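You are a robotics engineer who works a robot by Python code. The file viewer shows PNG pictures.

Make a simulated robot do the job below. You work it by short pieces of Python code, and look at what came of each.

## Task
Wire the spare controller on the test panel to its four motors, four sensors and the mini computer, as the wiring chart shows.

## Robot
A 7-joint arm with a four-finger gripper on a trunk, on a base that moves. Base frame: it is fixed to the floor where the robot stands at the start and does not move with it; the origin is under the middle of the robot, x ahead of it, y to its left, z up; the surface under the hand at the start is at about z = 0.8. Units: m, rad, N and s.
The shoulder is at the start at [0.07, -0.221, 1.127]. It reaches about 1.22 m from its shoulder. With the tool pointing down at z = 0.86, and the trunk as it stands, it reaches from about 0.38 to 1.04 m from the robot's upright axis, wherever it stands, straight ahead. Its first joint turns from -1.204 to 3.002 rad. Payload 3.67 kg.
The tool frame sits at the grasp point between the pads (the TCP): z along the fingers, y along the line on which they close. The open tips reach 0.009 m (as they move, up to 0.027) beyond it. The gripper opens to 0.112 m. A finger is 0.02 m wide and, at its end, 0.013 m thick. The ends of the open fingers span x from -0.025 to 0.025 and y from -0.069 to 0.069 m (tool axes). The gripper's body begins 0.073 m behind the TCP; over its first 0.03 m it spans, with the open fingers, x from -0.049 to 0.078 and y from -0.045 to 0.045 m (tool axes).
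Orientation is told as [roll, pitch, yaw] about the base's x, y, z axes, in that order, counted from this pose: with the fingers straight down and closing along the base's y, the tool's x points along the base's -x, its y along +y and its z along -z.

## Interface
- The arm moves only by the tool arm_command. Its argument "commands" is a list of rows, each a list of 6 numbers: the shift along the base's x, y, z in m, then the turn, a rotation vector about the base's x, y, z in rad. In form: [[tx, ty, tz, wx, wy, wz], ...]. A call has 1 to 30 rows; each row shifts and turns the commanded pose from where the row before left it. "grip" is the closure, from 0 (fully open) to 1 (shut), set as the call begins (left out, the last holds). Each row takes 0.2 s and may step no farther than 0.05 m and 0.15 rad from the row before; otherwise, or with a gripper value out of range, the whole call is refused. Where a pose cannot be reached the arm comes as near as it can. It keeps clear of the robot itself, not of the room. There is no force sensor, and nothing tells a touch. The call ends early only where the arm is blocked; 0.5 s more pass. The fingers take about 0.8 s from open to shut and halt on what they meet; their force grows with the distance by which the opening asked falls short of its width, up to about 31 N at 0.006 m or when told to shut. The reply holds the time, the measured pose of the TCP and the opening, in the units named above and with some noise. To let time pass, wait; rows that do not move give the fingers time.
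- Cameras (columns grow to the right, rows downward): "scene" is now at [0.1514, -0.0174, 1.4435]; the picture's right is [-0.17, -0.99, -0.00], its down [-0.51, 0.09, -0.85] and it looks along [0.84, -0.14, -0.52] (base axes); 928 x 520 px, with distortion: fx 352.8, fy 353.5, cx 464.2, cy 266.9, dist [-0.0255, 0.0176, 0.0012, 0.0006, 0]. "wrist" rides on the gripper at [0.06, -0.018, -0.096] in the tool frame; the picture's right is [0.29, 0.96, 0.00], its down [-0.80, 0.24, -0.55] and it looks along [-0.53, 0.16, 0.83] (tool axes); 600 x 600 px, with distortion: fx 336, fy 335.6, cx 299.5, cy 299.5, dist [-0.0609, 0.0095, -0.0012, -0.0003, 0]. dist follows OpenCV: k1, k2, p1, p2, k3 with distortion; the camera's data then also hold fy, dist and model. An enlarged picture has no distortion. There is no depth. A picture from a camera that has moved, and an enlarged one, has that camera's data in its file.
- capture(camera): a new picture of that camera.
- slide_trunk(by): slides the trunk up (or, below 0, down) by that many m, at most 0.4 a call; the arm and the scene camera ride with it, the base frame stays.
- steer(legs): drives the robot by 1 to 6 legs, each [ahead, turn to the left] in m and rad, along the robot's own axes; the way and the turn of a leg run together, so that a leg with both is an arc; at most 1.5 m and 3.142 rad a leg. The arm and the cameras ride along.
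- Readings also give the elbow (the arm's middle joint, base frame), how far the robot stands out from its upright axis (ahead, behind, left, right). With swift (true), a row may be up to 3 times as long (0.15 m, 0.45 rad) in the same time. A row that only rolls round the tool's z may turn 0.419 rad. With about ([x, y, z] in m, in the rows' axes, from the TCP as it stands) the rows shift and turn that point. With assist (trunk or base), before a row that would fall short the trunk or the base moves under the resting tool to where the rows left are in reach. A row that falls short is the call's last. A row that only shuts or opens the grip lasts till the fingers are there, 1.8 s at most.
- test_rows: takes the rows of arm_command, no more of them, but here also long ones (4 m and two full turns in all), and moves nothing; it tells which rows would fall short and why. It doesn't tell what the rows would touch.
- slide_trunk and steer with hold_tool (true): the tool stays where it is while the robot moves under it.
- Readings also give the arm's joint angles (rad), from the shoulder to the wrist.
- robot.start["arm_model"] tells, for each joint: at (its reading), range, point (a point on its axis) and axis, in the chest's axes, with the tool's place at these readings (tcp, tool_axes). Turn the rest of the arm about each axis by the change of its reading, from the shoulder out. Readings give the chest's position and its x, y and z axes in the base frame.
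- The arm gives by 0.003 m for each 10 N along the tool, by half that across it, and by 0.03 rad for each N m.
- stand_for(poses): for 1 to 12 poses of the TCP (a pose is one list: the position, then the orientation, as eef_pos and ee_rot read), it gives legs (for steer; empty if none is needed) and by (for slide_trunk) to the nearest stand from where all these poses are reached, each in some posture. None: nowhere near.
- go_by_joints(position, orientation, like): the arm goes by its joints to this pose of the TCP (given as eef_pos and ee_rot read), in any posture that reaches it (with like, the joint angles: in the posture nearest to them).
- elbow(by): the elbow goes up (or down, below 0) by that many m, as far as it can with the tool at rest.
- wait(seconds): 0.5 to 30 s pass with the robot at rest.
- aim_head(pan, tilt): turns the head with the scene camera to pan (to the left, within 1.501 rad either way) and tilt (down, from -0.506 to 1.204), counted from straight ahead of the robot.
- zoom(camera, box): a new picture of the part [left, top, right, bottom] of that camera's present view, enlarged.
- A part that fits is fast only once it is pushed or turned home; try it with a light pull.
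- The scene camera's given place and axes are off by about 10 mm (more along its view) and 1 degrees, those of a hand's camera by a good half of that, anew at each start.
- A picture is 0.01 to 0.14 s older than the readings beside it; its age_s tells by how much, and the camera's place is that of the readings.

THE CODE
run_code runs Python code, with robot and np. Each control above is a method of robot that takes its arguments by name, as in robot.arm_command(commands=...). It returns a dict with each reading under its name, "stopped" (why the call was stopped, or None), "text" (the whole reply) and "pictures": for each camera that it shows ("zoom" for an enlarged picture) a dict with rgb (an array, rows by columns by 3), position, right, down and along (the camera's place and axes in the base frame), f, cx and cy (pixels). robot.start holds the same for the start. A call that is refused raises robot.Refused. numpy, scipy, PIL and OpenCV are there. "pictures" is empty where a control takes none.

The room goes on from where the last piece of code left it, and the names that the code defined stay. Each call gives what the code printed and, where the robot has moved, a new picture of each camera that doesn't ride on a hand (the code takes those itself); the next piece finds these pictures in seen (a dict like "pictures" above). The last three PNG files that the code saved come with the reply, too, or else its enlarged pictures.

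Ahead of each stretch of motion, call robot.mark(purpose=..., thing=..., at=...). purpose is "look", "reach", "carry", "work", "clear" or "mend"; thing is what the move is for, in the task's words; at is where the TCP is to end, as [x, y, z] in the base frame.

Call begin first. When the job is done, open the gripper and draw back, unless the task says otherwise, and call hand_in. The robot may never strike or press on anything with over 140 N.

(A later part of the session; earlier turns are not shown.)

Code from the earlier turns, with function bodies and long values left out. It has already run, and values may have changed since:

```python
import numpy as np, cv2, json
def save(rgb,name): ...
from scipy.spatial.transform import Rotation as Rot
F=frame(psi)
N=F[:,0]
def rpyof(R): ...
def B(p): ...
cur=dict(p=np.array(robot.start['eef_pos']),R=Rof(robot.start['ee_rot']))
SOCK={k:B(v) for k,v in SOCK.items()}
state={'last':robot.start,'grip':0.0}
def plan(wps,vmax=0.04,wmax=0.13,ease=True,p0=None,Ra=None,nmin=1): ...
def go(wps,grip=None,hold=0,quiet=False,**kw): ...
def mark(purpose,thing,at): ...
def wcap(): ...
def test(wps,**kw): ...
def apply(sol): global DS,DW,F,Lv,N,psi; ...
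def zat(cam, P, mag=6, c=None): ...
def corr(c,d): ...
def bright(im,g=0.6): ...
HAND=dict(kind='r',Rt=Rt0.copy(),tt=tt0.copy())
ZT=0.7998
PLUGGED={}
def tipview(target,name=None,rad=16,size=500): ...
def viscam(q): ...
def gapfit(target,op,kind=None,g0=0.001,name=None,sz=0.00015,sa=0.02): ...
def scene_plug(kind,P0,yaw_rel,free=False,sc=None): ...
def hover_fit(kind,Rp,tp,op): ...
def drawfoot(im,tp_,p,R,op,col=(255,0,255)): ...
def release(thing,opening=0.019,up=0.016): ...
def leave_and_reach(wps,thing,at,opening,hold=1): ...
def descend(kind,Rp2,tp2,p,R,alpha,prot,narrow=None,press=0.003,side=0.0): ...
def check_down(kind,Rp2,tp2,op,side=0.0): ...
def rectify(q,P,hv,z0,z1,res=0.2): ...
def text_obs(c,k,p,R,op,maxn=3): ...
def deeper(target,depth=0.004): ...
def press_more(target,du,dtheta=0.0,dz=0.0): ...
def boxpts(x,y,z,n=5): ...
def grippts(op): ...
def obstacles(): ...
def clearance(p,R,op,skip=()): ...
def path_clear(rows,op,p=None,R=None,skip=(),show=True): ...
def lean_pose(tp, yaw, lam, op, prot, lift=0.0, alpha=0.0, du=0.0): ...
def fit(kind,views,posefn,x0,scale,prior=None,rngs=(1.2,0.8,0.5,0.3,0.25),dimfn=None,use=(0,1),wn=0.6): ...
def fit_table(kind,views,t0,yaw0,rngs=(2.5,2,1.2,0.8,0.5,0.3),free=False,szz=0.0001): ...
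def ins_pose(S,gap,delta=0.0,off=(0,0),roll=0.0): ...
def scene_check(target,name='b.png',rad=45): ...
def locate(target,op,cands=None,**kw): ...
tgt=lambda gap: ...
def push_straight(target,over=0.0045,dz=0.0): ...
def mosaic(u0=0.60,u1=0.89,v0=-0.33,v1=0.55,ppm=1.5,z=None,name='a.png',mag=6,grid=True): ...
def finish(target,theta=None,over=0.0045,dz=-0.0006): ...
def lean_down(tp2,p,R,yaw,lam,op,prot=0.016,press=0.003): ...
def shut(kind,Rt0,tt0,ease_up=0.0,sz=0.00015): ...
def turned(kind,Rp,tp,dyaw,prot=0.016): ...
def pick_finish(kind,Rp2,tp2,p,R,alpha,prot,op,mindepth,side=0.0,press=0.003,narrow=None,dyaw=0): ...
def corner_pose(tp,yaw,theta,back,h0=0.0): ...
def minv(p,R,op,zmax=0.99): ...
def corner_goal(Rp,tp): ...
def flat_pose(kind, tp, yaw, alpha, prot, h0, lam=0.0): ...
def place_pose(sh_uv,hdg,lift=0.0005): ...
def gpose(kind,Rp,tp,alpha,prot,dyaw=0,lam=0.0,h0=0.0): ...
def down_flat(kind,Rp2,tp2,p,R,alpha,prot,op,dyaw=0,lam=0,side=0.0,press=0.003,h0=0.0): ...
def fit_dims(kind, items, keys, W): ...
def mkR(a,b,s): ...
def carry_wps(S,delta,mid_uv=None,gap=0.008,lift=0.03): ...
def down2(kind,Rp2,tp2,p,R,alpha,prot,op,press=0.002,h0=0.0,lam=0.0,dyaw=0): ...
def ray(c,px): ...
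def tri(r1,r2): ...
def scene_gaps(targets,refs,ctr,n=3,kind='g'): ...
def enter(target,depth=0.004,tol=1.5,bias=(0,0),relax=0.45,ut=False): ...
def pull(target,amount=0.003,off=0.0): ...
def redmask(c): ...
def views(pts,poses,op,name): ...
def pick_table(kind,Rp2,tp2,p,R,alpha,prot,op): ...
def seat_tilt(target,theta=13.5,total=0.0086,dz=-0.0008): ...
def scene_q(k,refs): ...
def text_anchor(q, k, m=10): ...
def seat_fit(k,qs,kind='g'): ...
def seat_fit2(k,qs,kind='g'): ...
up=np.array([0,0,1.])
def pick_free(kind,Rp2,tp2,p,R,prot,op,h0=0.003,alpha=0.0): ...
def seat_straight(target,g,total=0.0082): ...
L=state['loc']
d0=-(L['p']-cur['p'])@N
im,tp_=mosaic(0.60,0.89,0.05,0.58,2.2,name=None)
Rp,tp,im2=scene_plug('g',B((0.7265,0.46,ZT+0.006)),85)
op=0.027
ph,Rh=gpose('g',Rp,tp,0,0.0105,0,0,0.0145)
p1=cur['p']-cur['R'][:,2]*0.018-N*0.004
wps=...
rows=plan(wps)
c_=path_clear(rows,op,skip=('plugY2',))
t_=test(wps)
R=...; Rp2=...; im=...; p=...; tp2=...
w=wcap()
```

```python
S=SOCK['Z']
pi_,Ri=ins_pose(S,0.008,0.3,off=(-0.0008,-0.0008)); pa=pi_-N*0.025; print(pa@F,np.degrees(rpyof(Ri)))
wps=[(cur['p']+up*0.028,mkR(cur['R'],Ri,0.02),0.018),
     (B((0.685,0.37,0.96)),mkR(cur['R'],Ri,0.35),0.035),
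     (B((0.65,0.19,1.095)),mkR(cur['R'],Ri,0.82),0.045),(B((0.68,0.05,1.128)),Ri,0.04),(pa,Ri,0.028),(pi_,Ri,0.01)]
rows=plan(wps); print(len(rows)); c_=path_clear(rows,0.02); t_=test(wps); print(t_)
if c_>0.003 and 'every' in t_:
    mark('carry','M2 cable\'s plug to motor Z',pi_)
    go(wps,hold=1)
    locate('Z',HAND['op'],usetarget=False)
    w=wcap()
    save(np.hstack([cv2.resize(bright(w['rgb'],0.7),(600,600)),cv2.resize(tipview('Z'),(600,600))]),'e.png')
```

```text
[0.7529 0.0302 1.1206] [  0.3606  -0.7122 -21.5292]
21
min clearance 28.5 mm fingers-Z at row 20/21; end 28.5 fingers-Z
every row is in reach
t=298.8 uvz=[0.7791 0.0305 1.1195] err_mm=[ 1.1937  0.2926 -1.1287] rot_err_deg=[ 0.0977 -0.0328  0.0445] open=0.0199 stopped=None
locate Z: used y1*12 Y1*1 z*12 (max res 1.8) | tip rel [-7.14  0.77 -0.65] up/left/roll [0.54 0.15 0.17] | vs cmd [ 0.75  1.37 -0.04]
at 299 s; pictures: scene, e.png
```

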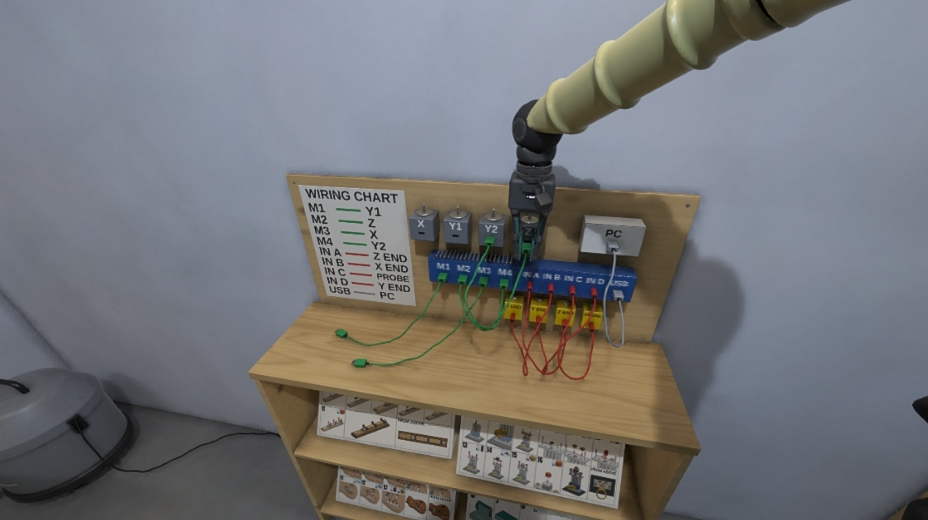

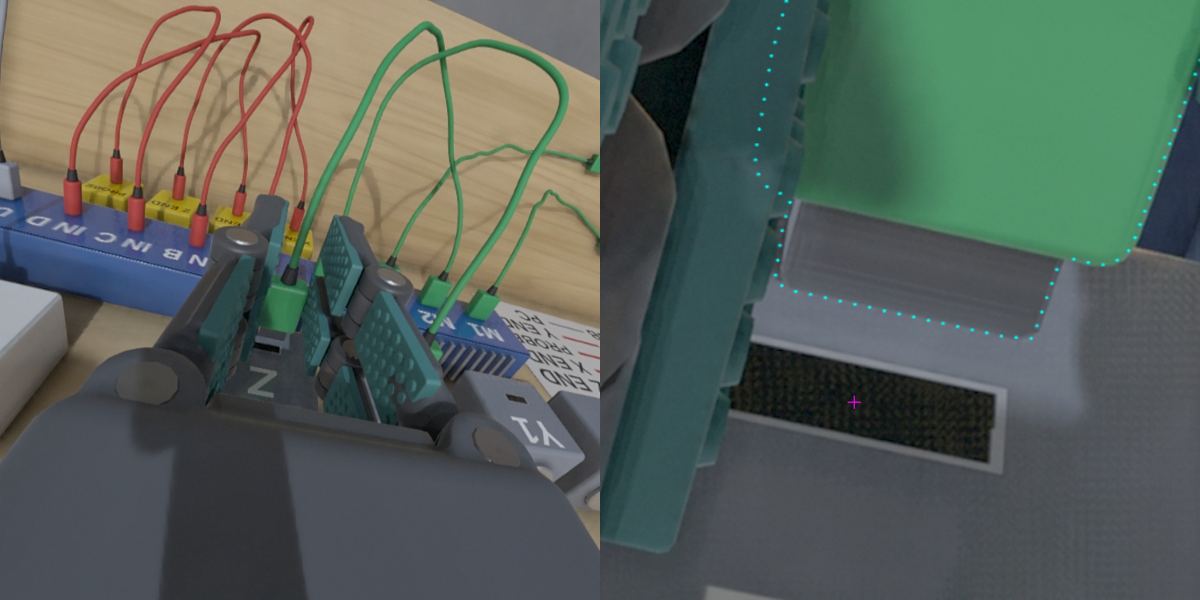

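```python
def seat_straight(target,g,total=0.0084):
    L=state['loc']; d0=-(L['p']-cur['p'])@N
    go([(cur['p']+N*(g+total-d0),cur['R'],0.0028)],hold=2,ease=False)
    locate(target,HAND['op'],usetarget=False); g,im=gapfit(target,HAND['op']); ims=[im]
    if abs(state['last']['opening']-HAND['op'])>0.0015: print('GRIP CHANGED'); return False,ims
    if 0.00055<=g<0.002:
        g,im=press_more(target,g+0.0008); ims.append(im)
    if g<0.00055:
        g2,im=pull(target,0.003); ims.append(im); return g2<g+0.0007,ims
    return False,ims
def plug_in(target):
    mark('work',f'green plug into motor {target}',cur['p']+N*0.02)
    ok,im=enter(target,0.005); ims=[im]; print(ok,state['last']['opening'])
    g,im2=gapfit(target,HAND['op'],g0=0.0091-state['loc']['rel'][0]/1000)
    if ok and g<0.0076:
        ok,i2=seat_straight(target,g); ims+=i2
    else: ok=False; ims.append(im2)
    save(np.hstack(ims),'e.png'); return ok
state['off0']=[0.001,0.0008]
print(plug_in('Z'))
```

```text
locate Z: used y1*12 Y1*1 z*12 (max res 2.1) | tip rel [1.86 0.1  0.62] up/left/roll [0.37 0.22 0.2 ] | vs cmd [-2.31  1.23  1.09]
True 0.0199
gap Z: 6.85 mm  v,z [0.25 0.03] rot [ 0.  -0.4  0.3] sd 0.19 | hand: alpha 0.38 side 0.20 roll 0.52 prot 11.81 depth 0.63 shoulder [-36.81  -0.1   26.44] tip [-45.91  -0.07  26.5 ]
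t=301.6 uvz=[0.7948 0.0304 1.1216] err_mm=[-8.1764  0.8252  0.6985] rot_err_deg=[0.0409 0.7695 0.1581] open=0.0199 stopped=None
locate Z: used y1*12 Y1*1 z*5 (max res 3.0) | tip rel [8.71 0.12 0.54] up/left/roll [-0.45  0.18  0.09] | vs cmd [-8.03  1.34  1.66]
gap Z: -0.04 mm  v,z [0.22 0.03] rot [-0.  -0.2 -0.1] sd 0.18 | hand: alpha -0.23 side -0.20 roll 0.48 prot 11.85 depth 0.46 shoulder [-36.85  -0.16  26.49] tip [-45.95  -0.19  26.46]
t=302.9 uvz=[0.7956 0.03   1.1211] err_mm=[3.6682 0.3926 0.1985] rot_err_deg=[ 0.27   -0.4334  0.3341] open=0.0199 stopped=None
locate Z: used y1*12 Y1*1 z*9 (max res 7.2) | tip rel [8.19 0.1  0.78] up/left/roll [0.65 0.25 0.28] | vs cmd [1.99 1.18 1.02]
gap Z: 0.54 mm  v,z [0.19 0.03] rot [ 0.2 -0.4 -0.1] sd 0.19 | hand: alpha 0.61 side -0.20 roll 0.47 prot 11.78 depth 0.57 shoulder [-36.78  -0.16  26.56] tip [-45.88  -0.19  26.66]
True
at 303 s; pictures: scene, e.png
```

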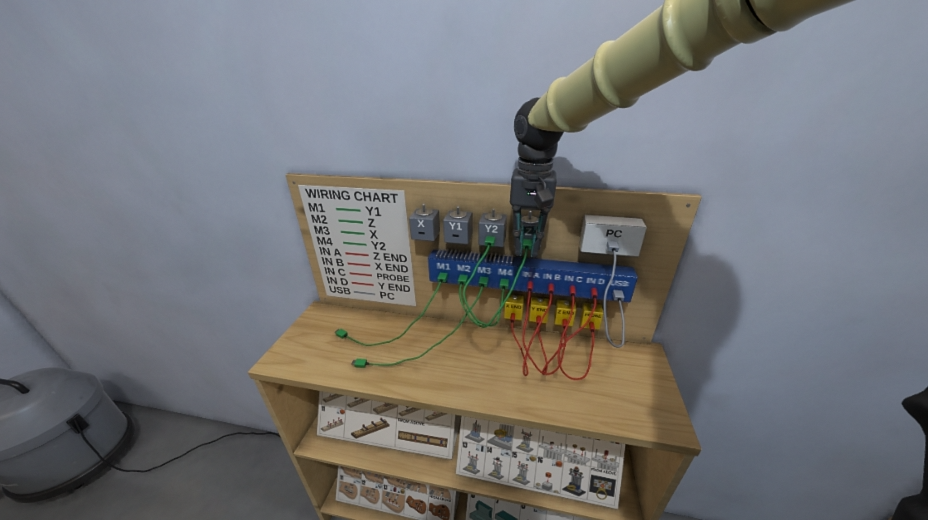

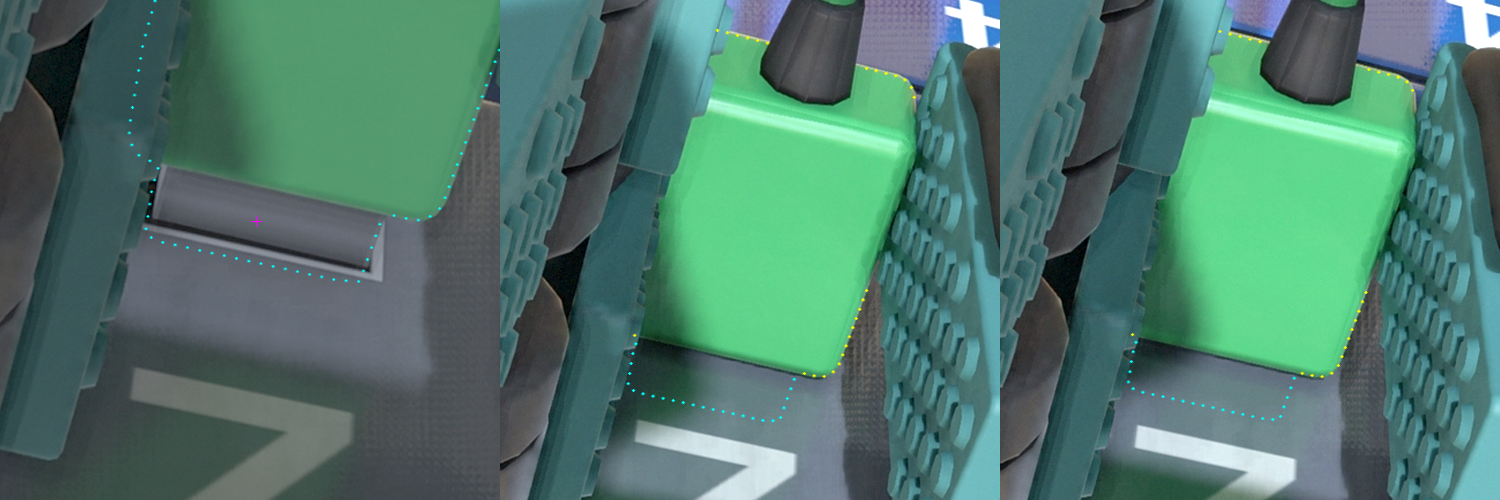

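```python
go([(cur['p']-N*0.002,cur['R'],0.002)],hold=2,ease=False)
locate('Z',HAND['op'],usetarget=False); g,im=gapfit('Z',HAND['op'])
save(im,'e.png')
```

```text
t=303.6 uvz=[0.7939 0.0294 1.1217] err_mm=[ 3.9559 -0.1715  0.7985] rot_err_deg=[ 0.27   -0.4334  0.3341] open=0.0199 stopped=None
locate Z: used y1*12 Y1*1 z*12 (max res 2.6) | tip rel [ 6.49 -0.23  0.64] up/left/roll [0.77 0.26 0.28] | vs cmd [2.24 0.84 0.8 ]
gap Z: 2.34 mm  v,z [-0.09  0.01] rot [ 0.5 -0.5  0.3] sd 0.19 | hand: alpha 0.68 side 0.19 roll 0.14 prot 11.68 depth 0.71 shoulder [-36.68  -0.12  26.43] tip [-45.78  -0.09  26.54]
at 304 s; pictures: scene, e.png
```

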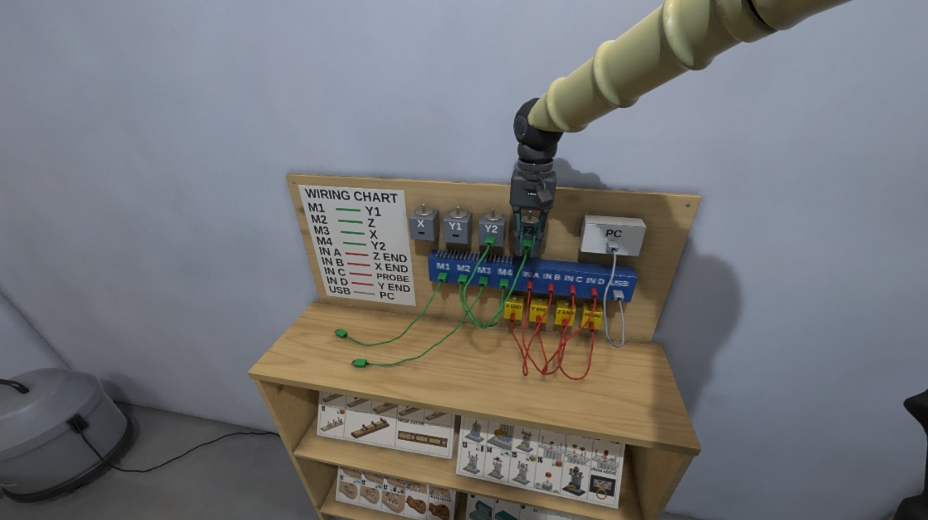

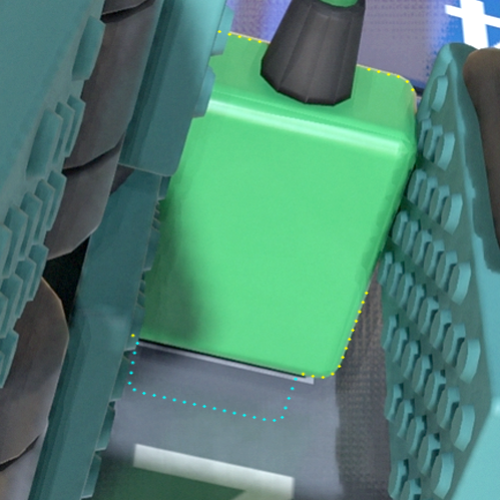

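```python
LOG=[]
def probe(target,du,v=0.003,hold=1,gap=True):
    go([(cur['p']+N*du,cur['R'],v)],hold=hold,ease=False,quiet=True)
    locate(target,HAND['op'],usetarget=False,show=False); L=state['loc']; d=(L['p']-cur['p'])@F*1000
    g=None
    if gap and L['rel'][0]>1:
        import io,contextlib
        with contextlib.redirect_stdout(io.StringIO()): g,im=gapfit(target,HAND['op'],g0=max(0.0002,0.0088-L['rel'][0]/1000))
    e=(np.array(state['last']['eef_pos'])-cur['p'])@N*1000; pit=-np.degrees(rpyof(L['R'])[1]-rpyof(cur['R'])[1])
    print(f"cmd u {cur['p']@N*1000:.2f} tip {L['rel'].round(2)} defl {d.round(2)} eef defl {e:.1f} pitch {pit:.2f} gap {None if g is None else round(g*1000,2)}")
    LOG.append((cur['p']@N,L['rel'].copy(),d,g)); return g
mark('mend','plug in motor Z, draw clear',cur['p']-N*0.008)
probe('Z',-0.0085)
save(cv2.resize(tipview('Z'),(500,500)),'e.png')
```

```text
cmd u 781.42 tip [-5.47 -0.59  0.46] defl [-1.09  0.69  0.86] eef defl 0.0 pitch 0.16 gap None
at 305 s; pictures: scene, e.png
```

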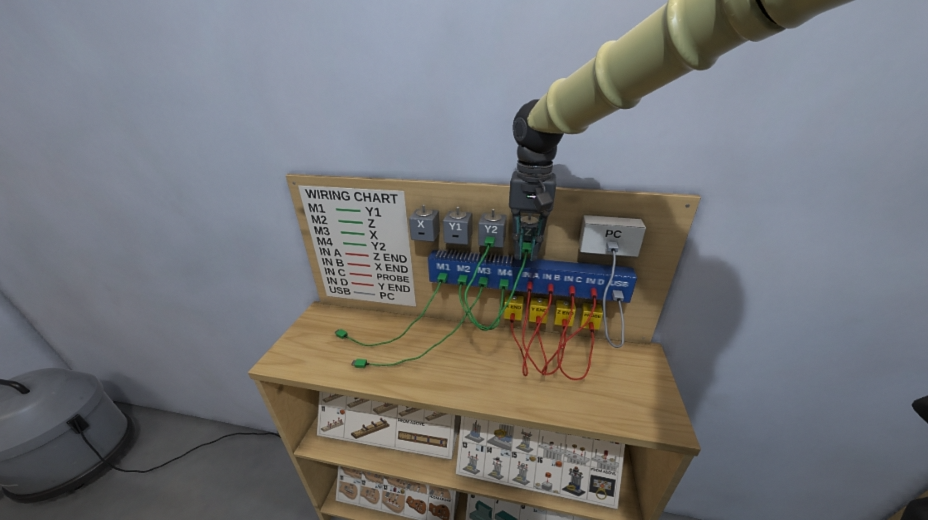

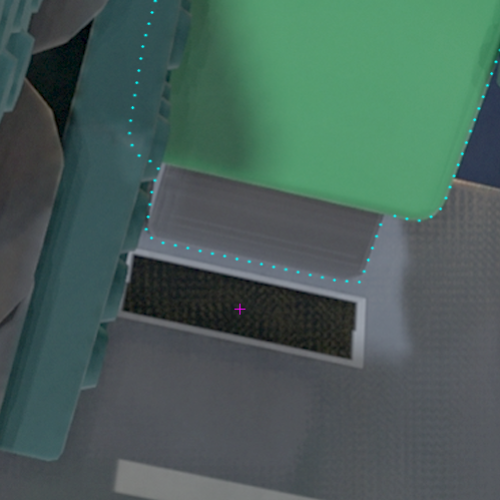

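```python
mark('work','green plug into motor Z',cur['p']+N*0.016)
cur_v=cur['p'].copy()
go([(cur['p']+F@np.array([0.003,0.0004,0]),cur['R'],0.003)],hold=0,ease=False,quiet=True)
probe('Z',0.007)
for du in (0.003,0.002,0.0015,0.0015,0.002):
    g=probe('Z',du)
```

```text
cmd u 791.42 tip [2.77 0.29 0.56] defl [-2.76  1.26  1.12] eef defl -0.9 pitch -0.04 gap 6.03
cmd u 794.42 tip [4.07 0.24 0.46] defl [-4.28  1.13  1.35] eef defl -2.5 pitch -0.45 gap 4.73
cmd u 796.42 tip [8.27 0.2  0.5 ] defl [-2.18  1.    1.2 ] eef defl -1.9 pitch -0.21 gap 0.56
cmd u 797.92 tip [8.58 0.23 0.56] defl [-3.38  1.08  1.26] eef defl -3.1 pitch -0.21 gap 0.23
cmd u 799.42 tip [8.45 0.16 0.77] defl [-4.9   1.03  1.65] eef defl -4.5 pitch -0.44 gap 0.19
cmd u 801.42 tip [8.47 0.16 0.69] defl [-6.8   0.98  1.71] eef defl -6.4 pitch -0.61 gap 0.15
at 309 s; pictures: scene, 1920_zoom.png, 1921_zoom.png, 1922_zoom.png
```

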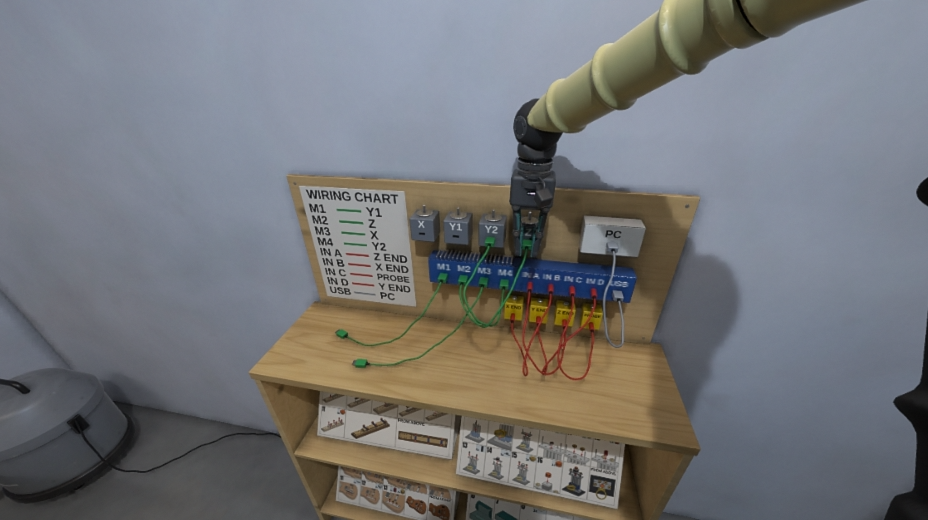

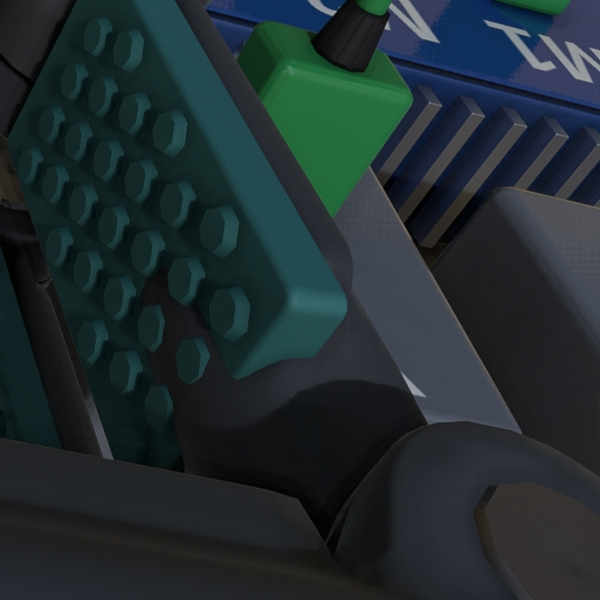

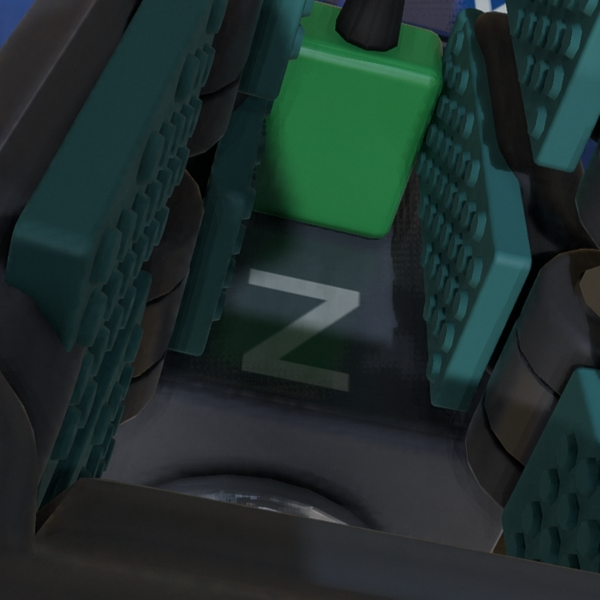

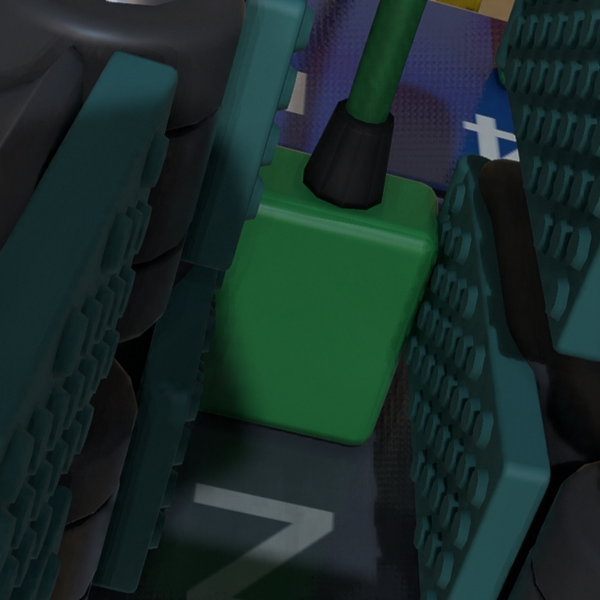

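```python
mark('work','plug in Z, light pull',state['loc']['p'])
probe('Z',-0.0068,v=0.004)
for du in (-0.0012,-0.0006,-0.0005):
    g=probe('Z',du)
    if g>0.00045: break
save(cv2.resize(tipview('Z'),(400,400)),'e.png')
```

```text
cmd u 794.62 tip [8.51 0.14 0.75] defl [-0.28  0.91  1.22] eef defl 0.0 pitch 0.08 gap 0.2
cmd u 793.42 tip [8.44 0.11 0.83] defl [0.82 0.94 1.24] eef defl 1.2 pitch 0.15 gap 0.25
cmd u 792.82 tip [8.41 0.13 0.79] defl [1.31 1.01 1.05] eef defl 1.7 pitch 0.33 gap 0.33
cmd u 792.32 tip [8.6  0.33 0.44] defl [1.93 1.11 0.55] eef defl 2.0 pitch 0.52 gap 0.39
at 311 s; pictures: scene, e.png
```

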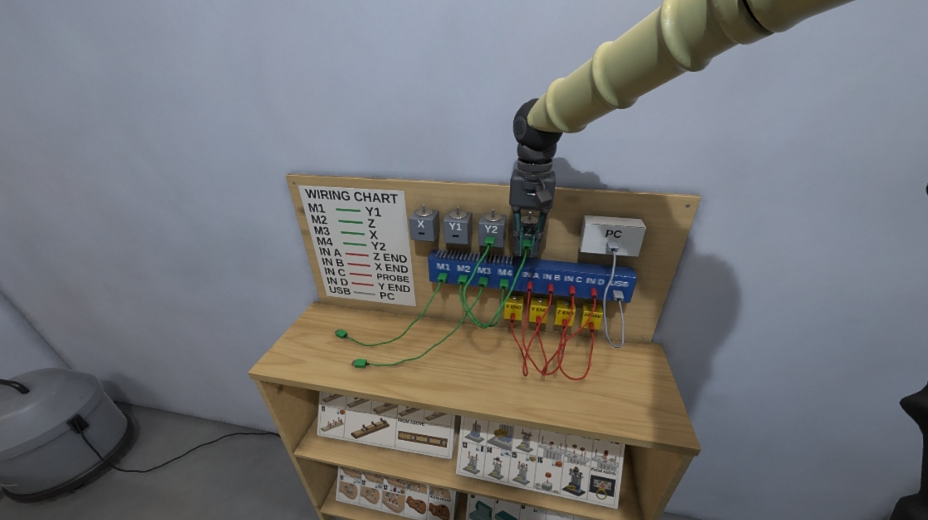

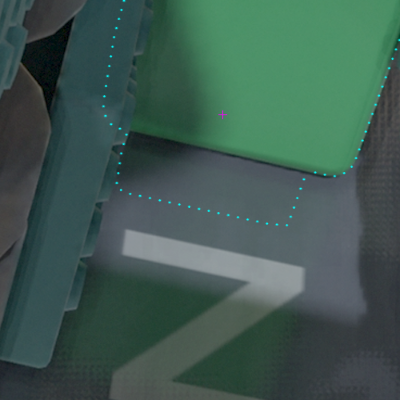

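```python
for du in (-0.0004,-0.0004):
    g=probe('Z',du)
    if g>0.0007: break
L=state['loc']; d=(L['p']-cur['p'])@N
probe('Z',d+0.0004)
save(cv2.resize(tipview('Z'),(400,400)),'e.png')
```

```text
cmd u 791.92 tip [8.65 0.35 0.4 ] defl [2.36 1.08 0.5 ] eef defl 2.4 pitch 0.54 gap 0.37
cmd u 791.52 tip [8.57 0.33 0.4 ] defl [2.74 1.01 0.61] eef defl 2.8 pitch 0.40 gap 0.42
cmd u 794.66 tip [8.33 0.15 0.66] defl [-0.42  0.85  1.26] eef defl -0.1 pitch -0.09 gap 0.41
at 313 s; pictures: scene, e.png
```

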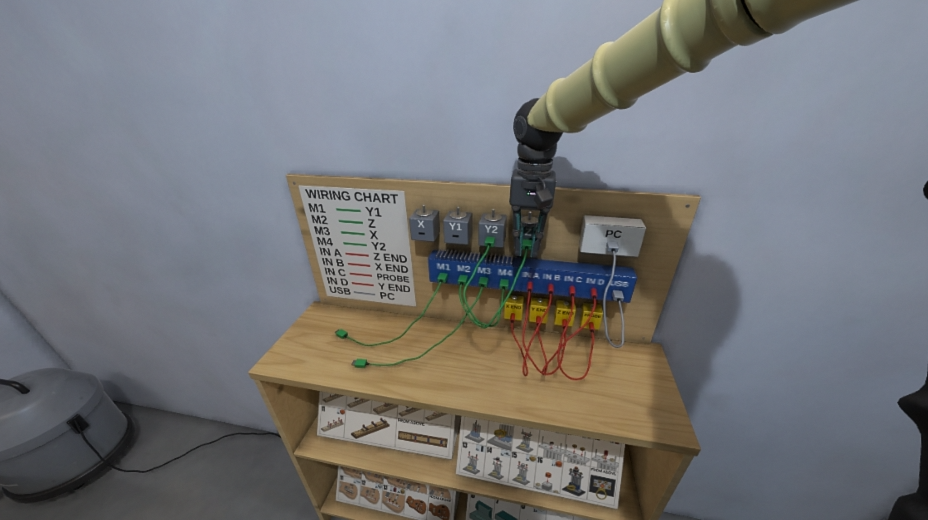

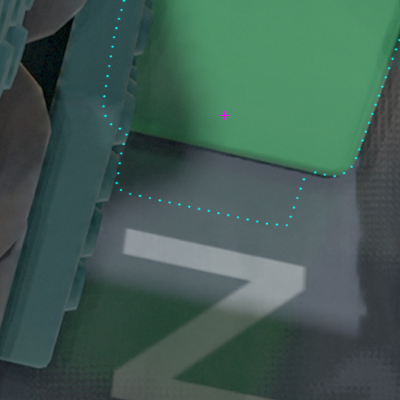

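```python
PLUGGED['Z']='g2L'
Rp,tp,im2=scene_plug('g',B((0.772,0.503,ZT+0.006)),70)
op=0.028
ph,Rh=gpose('g',Rp,tp,0,0.0105,0,0,0.0145)
p1=cur['p']-cur['R'][:,2]*0.018-N*0.004
wps=[(p1,cur['R'],0.009),
     (B((0.755,0.08,1.16)),mkR(cur['R'],Rh,0.06),0.03),
     (B((0.74,0.36,1.08)),mkR(cur['R'],Rh,0.65),0.047),
     (ph+up*0.05,Rh,0.042),(ph,Rh,0.016)]
rows=plan(wps); print(len(rows)); c_=path_clear(rows,op,skip=('plugZ',)); t_=test(wps); print(t_)
if c_>0.003 and 'every' in t_:
    mark('clear','green plug in motor Z',p1)
    leave_and_reach(wps,'free plug of the M1 cable',ph-up*0.0115,op)
    Rp2,tp2,p,R,im=hover_fit('g',Rp,tp,op)
    w=wcap()
    save(np.hstack([cv2.resize(bright(w['rgb'],0.7),(600,600)),cv2.resize(im,(600,600))]),'e.png')
```

```text
plug shoulder [0.7755 0.5122 0.8058] yaw 68.9
22
min clearance 11.8 mm fingers-Z at row 0/22; end 70.3 body-board
every row is in reach
t=318.5 uvz=[0.7651 0.4815 0.8424] err_mm=[2.4565 2.4341 1.1   ] rot_err_deg=[-0.0037  0.3085  0.0588] open=0.028 stopped=None
hover: shift vs scene [ 0.9  1.7 -0. ] alpha -0.08 side 0.70 roll 0.40 prot 7.59 depth -10.08 shoulder [-32.61  -0.9   37.06] tip [-41.71  -0.79  37.05]
at 318 s; pictures: scene, e.png
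```

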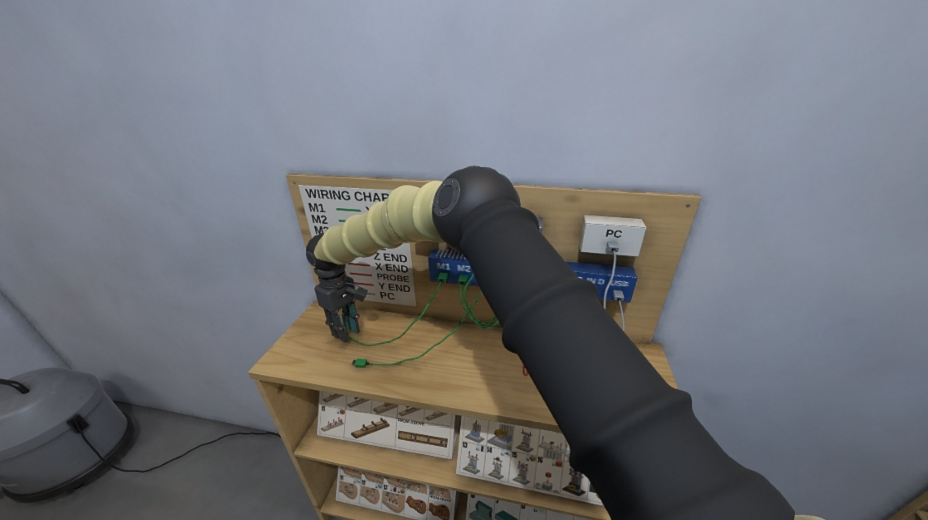

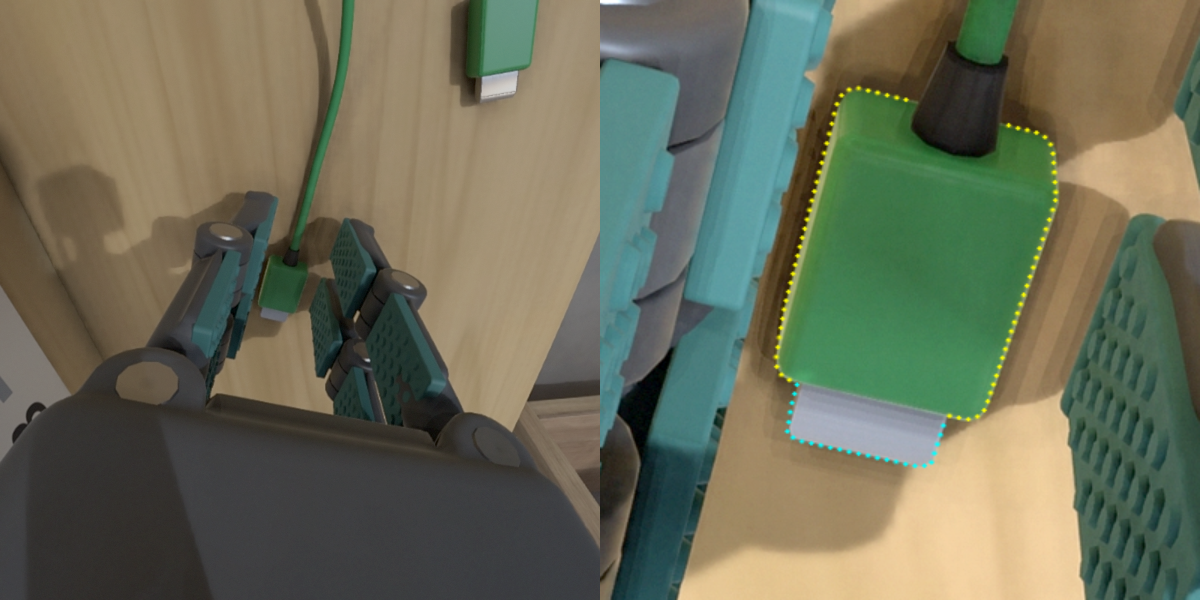

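```python
print(pick_free('g',Rp2,tp2,p,R,0.0098,op,h0=0.003))
```

```text
t=319.9 uvz=[0.7635 0.4775 0.8316] err_mm=[0.5736 0.9557 2.3   ] rot_err_deg=[-0.0037  0.3085  0.0588] open=0.028 stopped=None
hover: shift vs scene [-0.2 -2.1  0. ] alpha -0.01 side 0.50 roll 0.32 prot 11.55 depth 1.67 shoulder [-36.56  -0.31  25.32] tip [-45.66  -0.23  25.32]
corner by eef 4.8 by cam 4.4 | free alpha 0.33 side 0.44 roll 0.91 prot 11.60 depth 1.63 shoulder [-36.62  -0.24  25.43] tip [-45.71  -0.18  25.49]
t=320.4 uvz=[0.7636 0.4776 0.8312] err_mm=[0.6667 0.9922 1.9   ] rot_err_deg=[-0.0037  0.3085  0.0588] open=0.0202 stopped=None
held: alpha -0.03 side -0.04 roll 1.36 prot 12.15 depth 1.66 shoulder [-37.15  -0.31  25.32] tip [-46.25  -0.32  25.32]
True
at 320 s; pictures: scene, e.png
```

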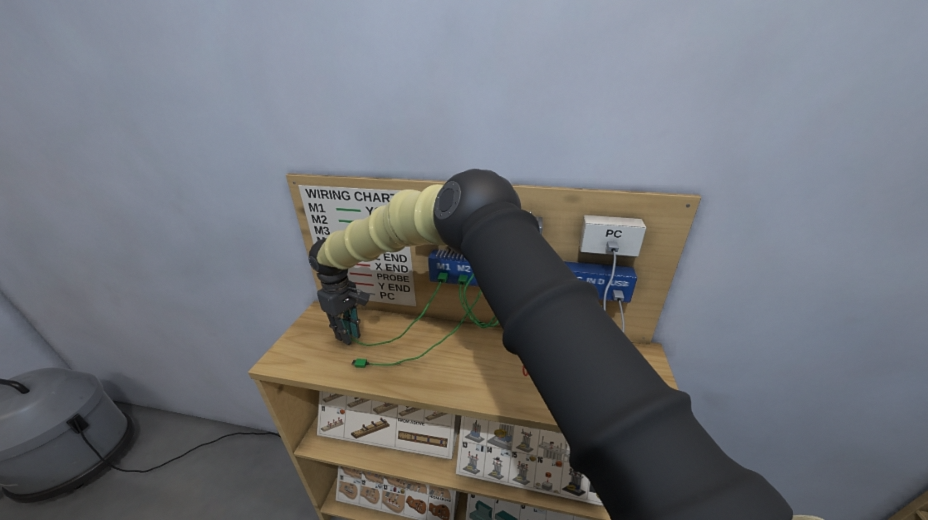

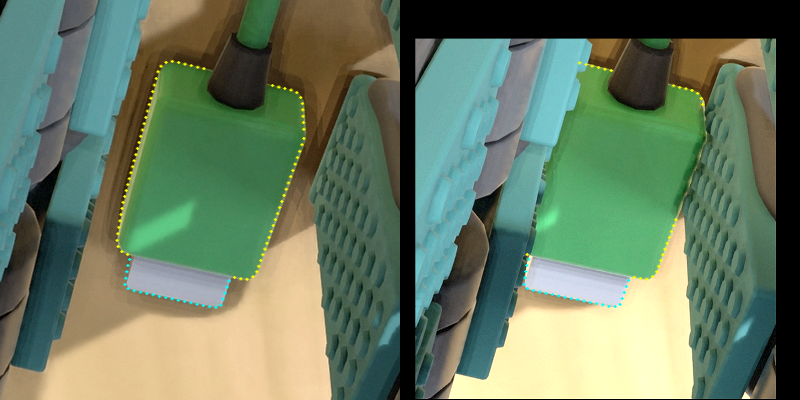

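```python
S=SOCK['Y1']
HAND['Rt']=HAND['Rt']@Rot.from_rotvec([0,0,0]).as_matrix()
pi_,Ri=ins_pose(S,0.008,0.3,off=(-0.001,-0.0008)); pa=pi_-N*0.025; print(pa@F,np.degrees(rpyof(Ri)))
wps=[(cur['p']+up*0.028,mkR(cur['R'],Ri,0.02),0.018),
     (B((0.725,0.41,0.96)),mkR(cur['R'],Ri,0.38),0.035),
     (B((0.695,0.25,1.095)),mkR(cur['R'],Ri,0.86),0.042),(pa,Ri,0.028),(pi_,Ri,0.01)]
rows=plan(wps); print(len(rows)); c_=path_clear(rows,0.02); t_=test(wps); print(t_)
if c_>0.003 and 'every' in t_:
    mark('carry','M1 cable\'s plug to motor Y1',pi_)
    go(wps,hold=1)
    locate('Y1',HAND['op'],usetarget=False)
    w=wcap()
    save(np.hstack([cv2.resize(bright(w['rgb'],0.7),(600,600)),cv2.resize(tipview('Y1'),(600,600))]),'e.png')
```

```text
[0.7523 0.1895 1.1203] [  1.3569  -0.2733 -21.3698]
17
min clearance 29.2 mm fingers-Y1 at row 16/17; end 29.2 fingers-Y1
every row is in reach
t=324.2 uvz=[0.7772 0.1895 1.1205] err_mm=[-0.1995  0.0603  0.1799] rot_err_deg=[0.2471 0.1022 0.2859] open=0.0202 stopped=None
locate Y1: used y1*12 y2*12 (max res 0.5) | tip rel [-8.48 -0.71  0.1 ] up/left/roll [0.27 0.23 0.24] | vs cmd [-0.46 -0.    0.92]
at 324 s; pictures: scene, e.png
```

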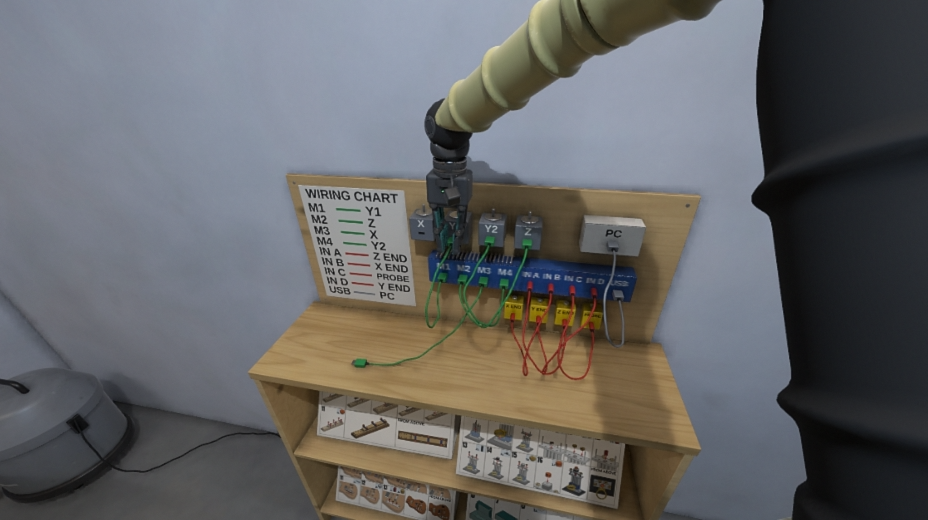

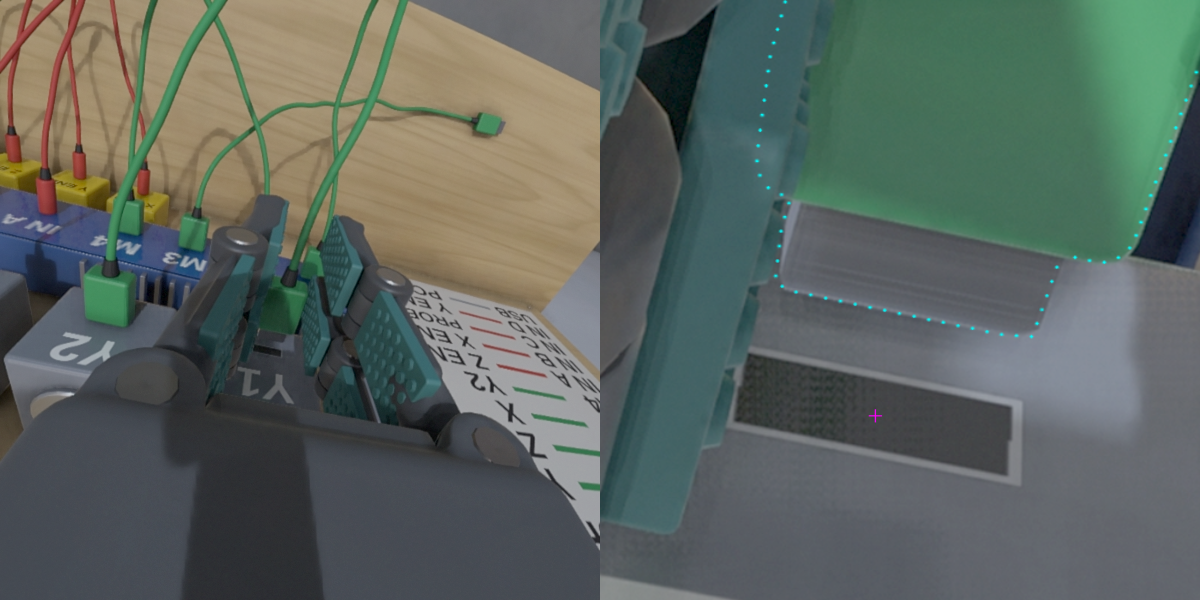

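```python
def twoview(keys,kind='g'):
    L=state['loc']; ims=[]
    for k in keys:
        qs,n1=text_anchor(corr(zat('scene',SOCK[k],6),DS),k); qw0=viscam(zat('wrist',SOCK[k]+np.array([0,0,0.006])-N*0.008,6,L['c'])); qw,n2=text_anchor(qw0,k,m=16); print(k,n1,n2)
        if qs is None: continue
        ims+=seat_fit2(k,[(qs,()),(qw or qw0,())],kind)
    return ims
ims=twoview(['M3','M4','Y2']); save(np.hstack([cv2.resize(i,(300,300)) for i in ims]),'b.png')
def seat_straight(target,g,total=0.0076):
    L=state['loc']; d0=-(L['p']-cur['p'])@N
    go([(cur['p']+N*(g+total-d0),cur['R'],0.0028)],hold=2,ease=False)
    locate(target,HAND['op'],usetarget=False); g,im=gapfit(target,HAND['op']); ims=[im]
    if abs(state['last']['opening']-HAND['op'])>0.0015: print('GRIP CHANGED'); return False,ims
    if 0.00055<=g<0.002:
        g,im=press_more(target,g+0.0008); ims.append(im)
    if g<0.00055:
        g2,im=pull(target,0.0024); ims.append(im); return g2<g+0.0006,ims
    return False,ims
print(plug_in('Y1'))
```

```text
M3 32 26
M3 gap 0.62 v,z [-0.09  0.44] rot [ 0.5 -2.4  0.1] sd [0.1  0.06 0.22]
M4 36 21
M4 gap 0.78 v,z [0.2  0.48] rot [-0.1 -2.   0.8] sd [0.09 0.08 0.2 ]
Y2 35 9
Y2 gap 0.47 v,z [0.34 0.25] rot [ 1.  -1.5  0.2] sd [0.1  0.07 0.12]
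locate Y1: used y1*12 y2*12 (max res 0.8) | tip rel [ 2.33  0.33 -0.22] up/left/roll [0.01 0.   0.17] | vs cmd [-3.01  0.99  0.85]
True 0.0202
gap Y1: 6.81 mm  v,z [0.35 0.04] rot [-0.3 -0.2 -0. ] sd 0.18 | hand: alpha -0.20 side -0.04 roll 1.80 prot 12.11 depth 1.89 shoulder [-37.11  -0.28  25.06] tip [-46.21  -0.29  25.03]
t=327.2 uvz=[0.7955 0.1905 1.1208] err_mm=[-6.7552  0.7514  0.5204] rot_err_deg=[0.1301 1.1903 0.1696] open=0.0202 stopped=None
locate Y1: used y1*12 y2*12 (max res 1.0) | tip rel [ 8.66  0.17 -0.18] up/left/roll [-0.94  0.28  0.09] | vs cmd [-7.66  0.65  1.66]
gap Y1: 0.31 mm  v,z [0.19 0.02] rot [-0.2 -0.   0.2] sd 0.17 | hand: alpha -1.00 side -0.10 roll 1.64 prot 12.31 depth 1.51 shoulder [-37.28  -0.25  25.27] tip [-46.38  -0.27  25.11]
t=328.5 uvz=[0.7954 0.1907 1.1203] err_mm=[3.2269 0.9376 0.0204] rot_err_deg=[ 0.2481 -0.2417  0.2293] open=0.0202 stopped=None
locate Y1: used y1*11 y2*12 (max res 0.9) | tip rel [ 8.61  0.15 -0.13] up/left/roll [0.46 0.22 0.27] | vs cmd [1.73 0.58 0.58]
gap Y1: 0.60 mm  v,z [0.1  0.02] rot [ 0.1 -0.2  0.1] sd 0.19 | hand: alpha 0.19 side -0.14 roll 1.55 prot 12.03 depth 1.93 shoulder [-37.04  -0.32  25.1 ] tip [-46.14  -0.34  25.13]
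True
at 329 s; pictures: scene, b.png, e.png
```

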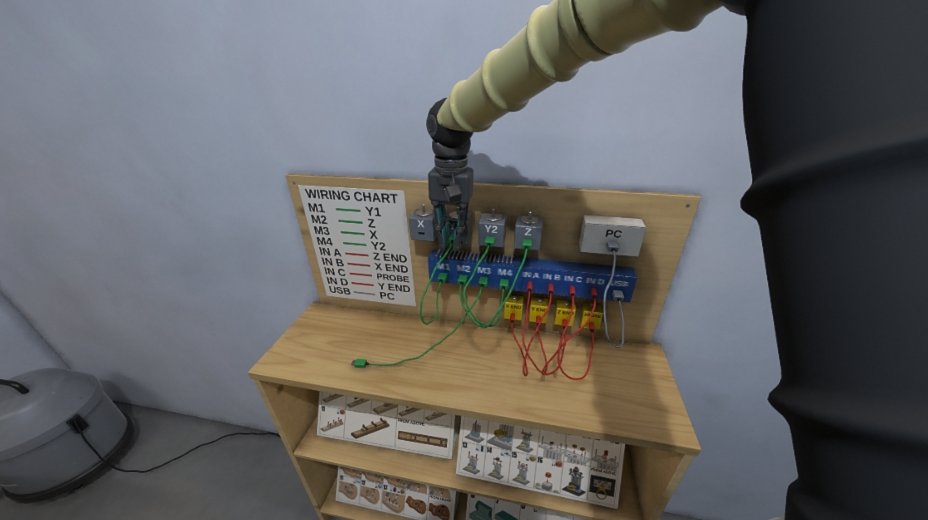

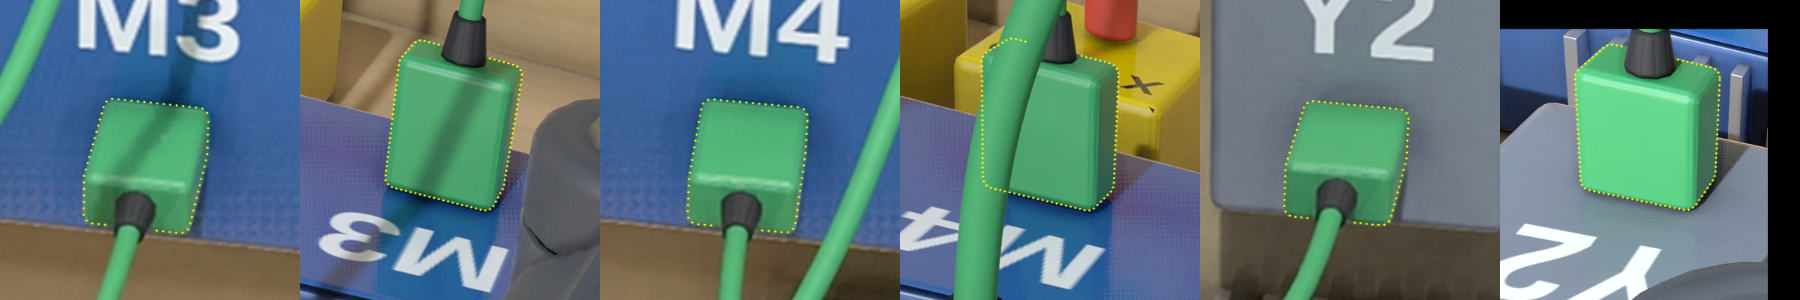

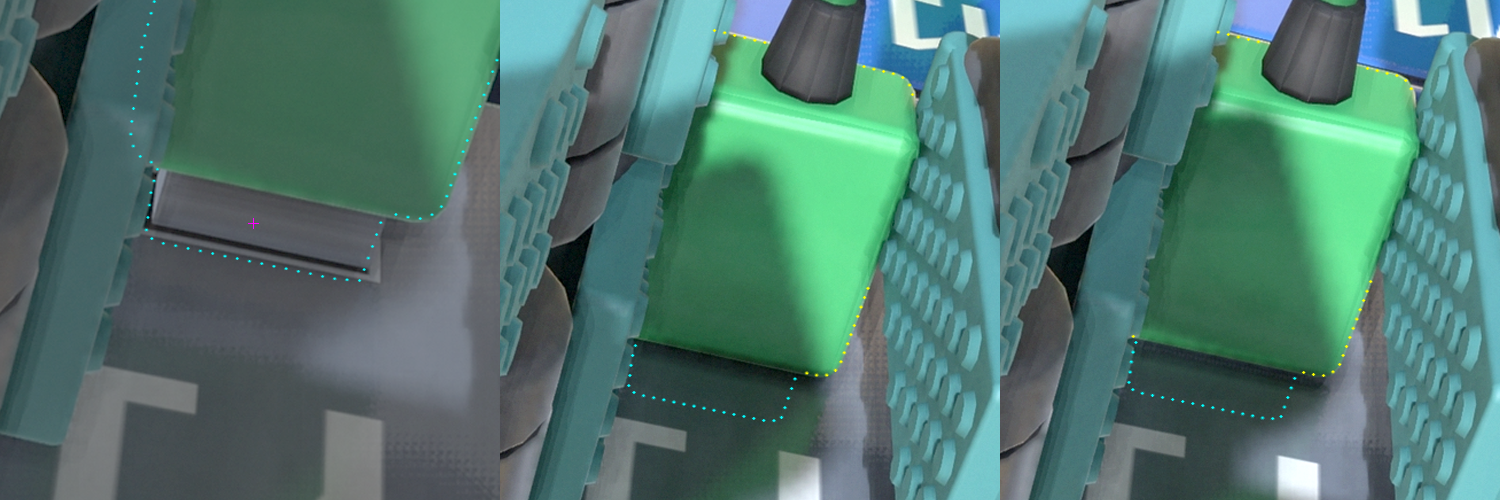

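```python
PLUGGED['Y1']='g1L'
Rp,tp,im2=scene_plug('g',B((0.683,0.403,ZT+0.006)),96)
op=0.028
ph,Rh=gpose('g',Rp,tp,0,0.0115,0,0,0.0135)
p1=cur['p']-cur['R'][:,2]*0.018-N*0.004
wps=[(p1,cur['R'],0.009),
     (B((0.76,0.235,1.155)),mkR(cur['R'],Rh,0.08),0.03),
     (B((0.70,0.37,1.05)),mkR(cur['R'],Rh,0.62),0.04),
     (ph+up*0.05,Rh,0.04),(ph,Rh,0.016)]
rows=plan(wps); print(len(rows)); c_=path_clear(rows,op,skip=('plugY1',)); t_=test(wps); print(t_)
if c_>0.003 and 'every' in t_:
    mark('clear','green plug in motor Y1',p1)
    leave_and_reach(wps,'free plug of the M3 cable',ph-up*0.0105,op)
    Rp2,tp2,p,R,im=hover_fit('g',Rp,tp,op)
    w=wcap()
    save(np.hstack([cv2.resize(bright(w['rgb'],0.7),(600,600)),cv2.resize(im,(600,600))]),'e.png')
```

```text
plug shoulder [0.6813 0.4151 0.8058] yaw 96.0
20
min clearance 14.6 mm fingers-Y1 at row 0/20; end 95.1 camera-plugM1
every row is in reach
t=333.9 uvz=[0.6858 0.3793 0.8404] err_mm=[0.6366 0.5153 0.1   ] rot_err_deg=[-0.1022 -0.1258 -0.1444] open=0.0279 stopped=None
hover: shift vs scene [ 0.9 -0.7 -0.1] alpha -0.10 side 0.74 roll 0.00 prot 11.25 depth -8.21 shoulder [-36.27  -0.59  35.19] tip [-45.37  -0.47  35.18]
at 334 s; pictures: scene, e.png
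```

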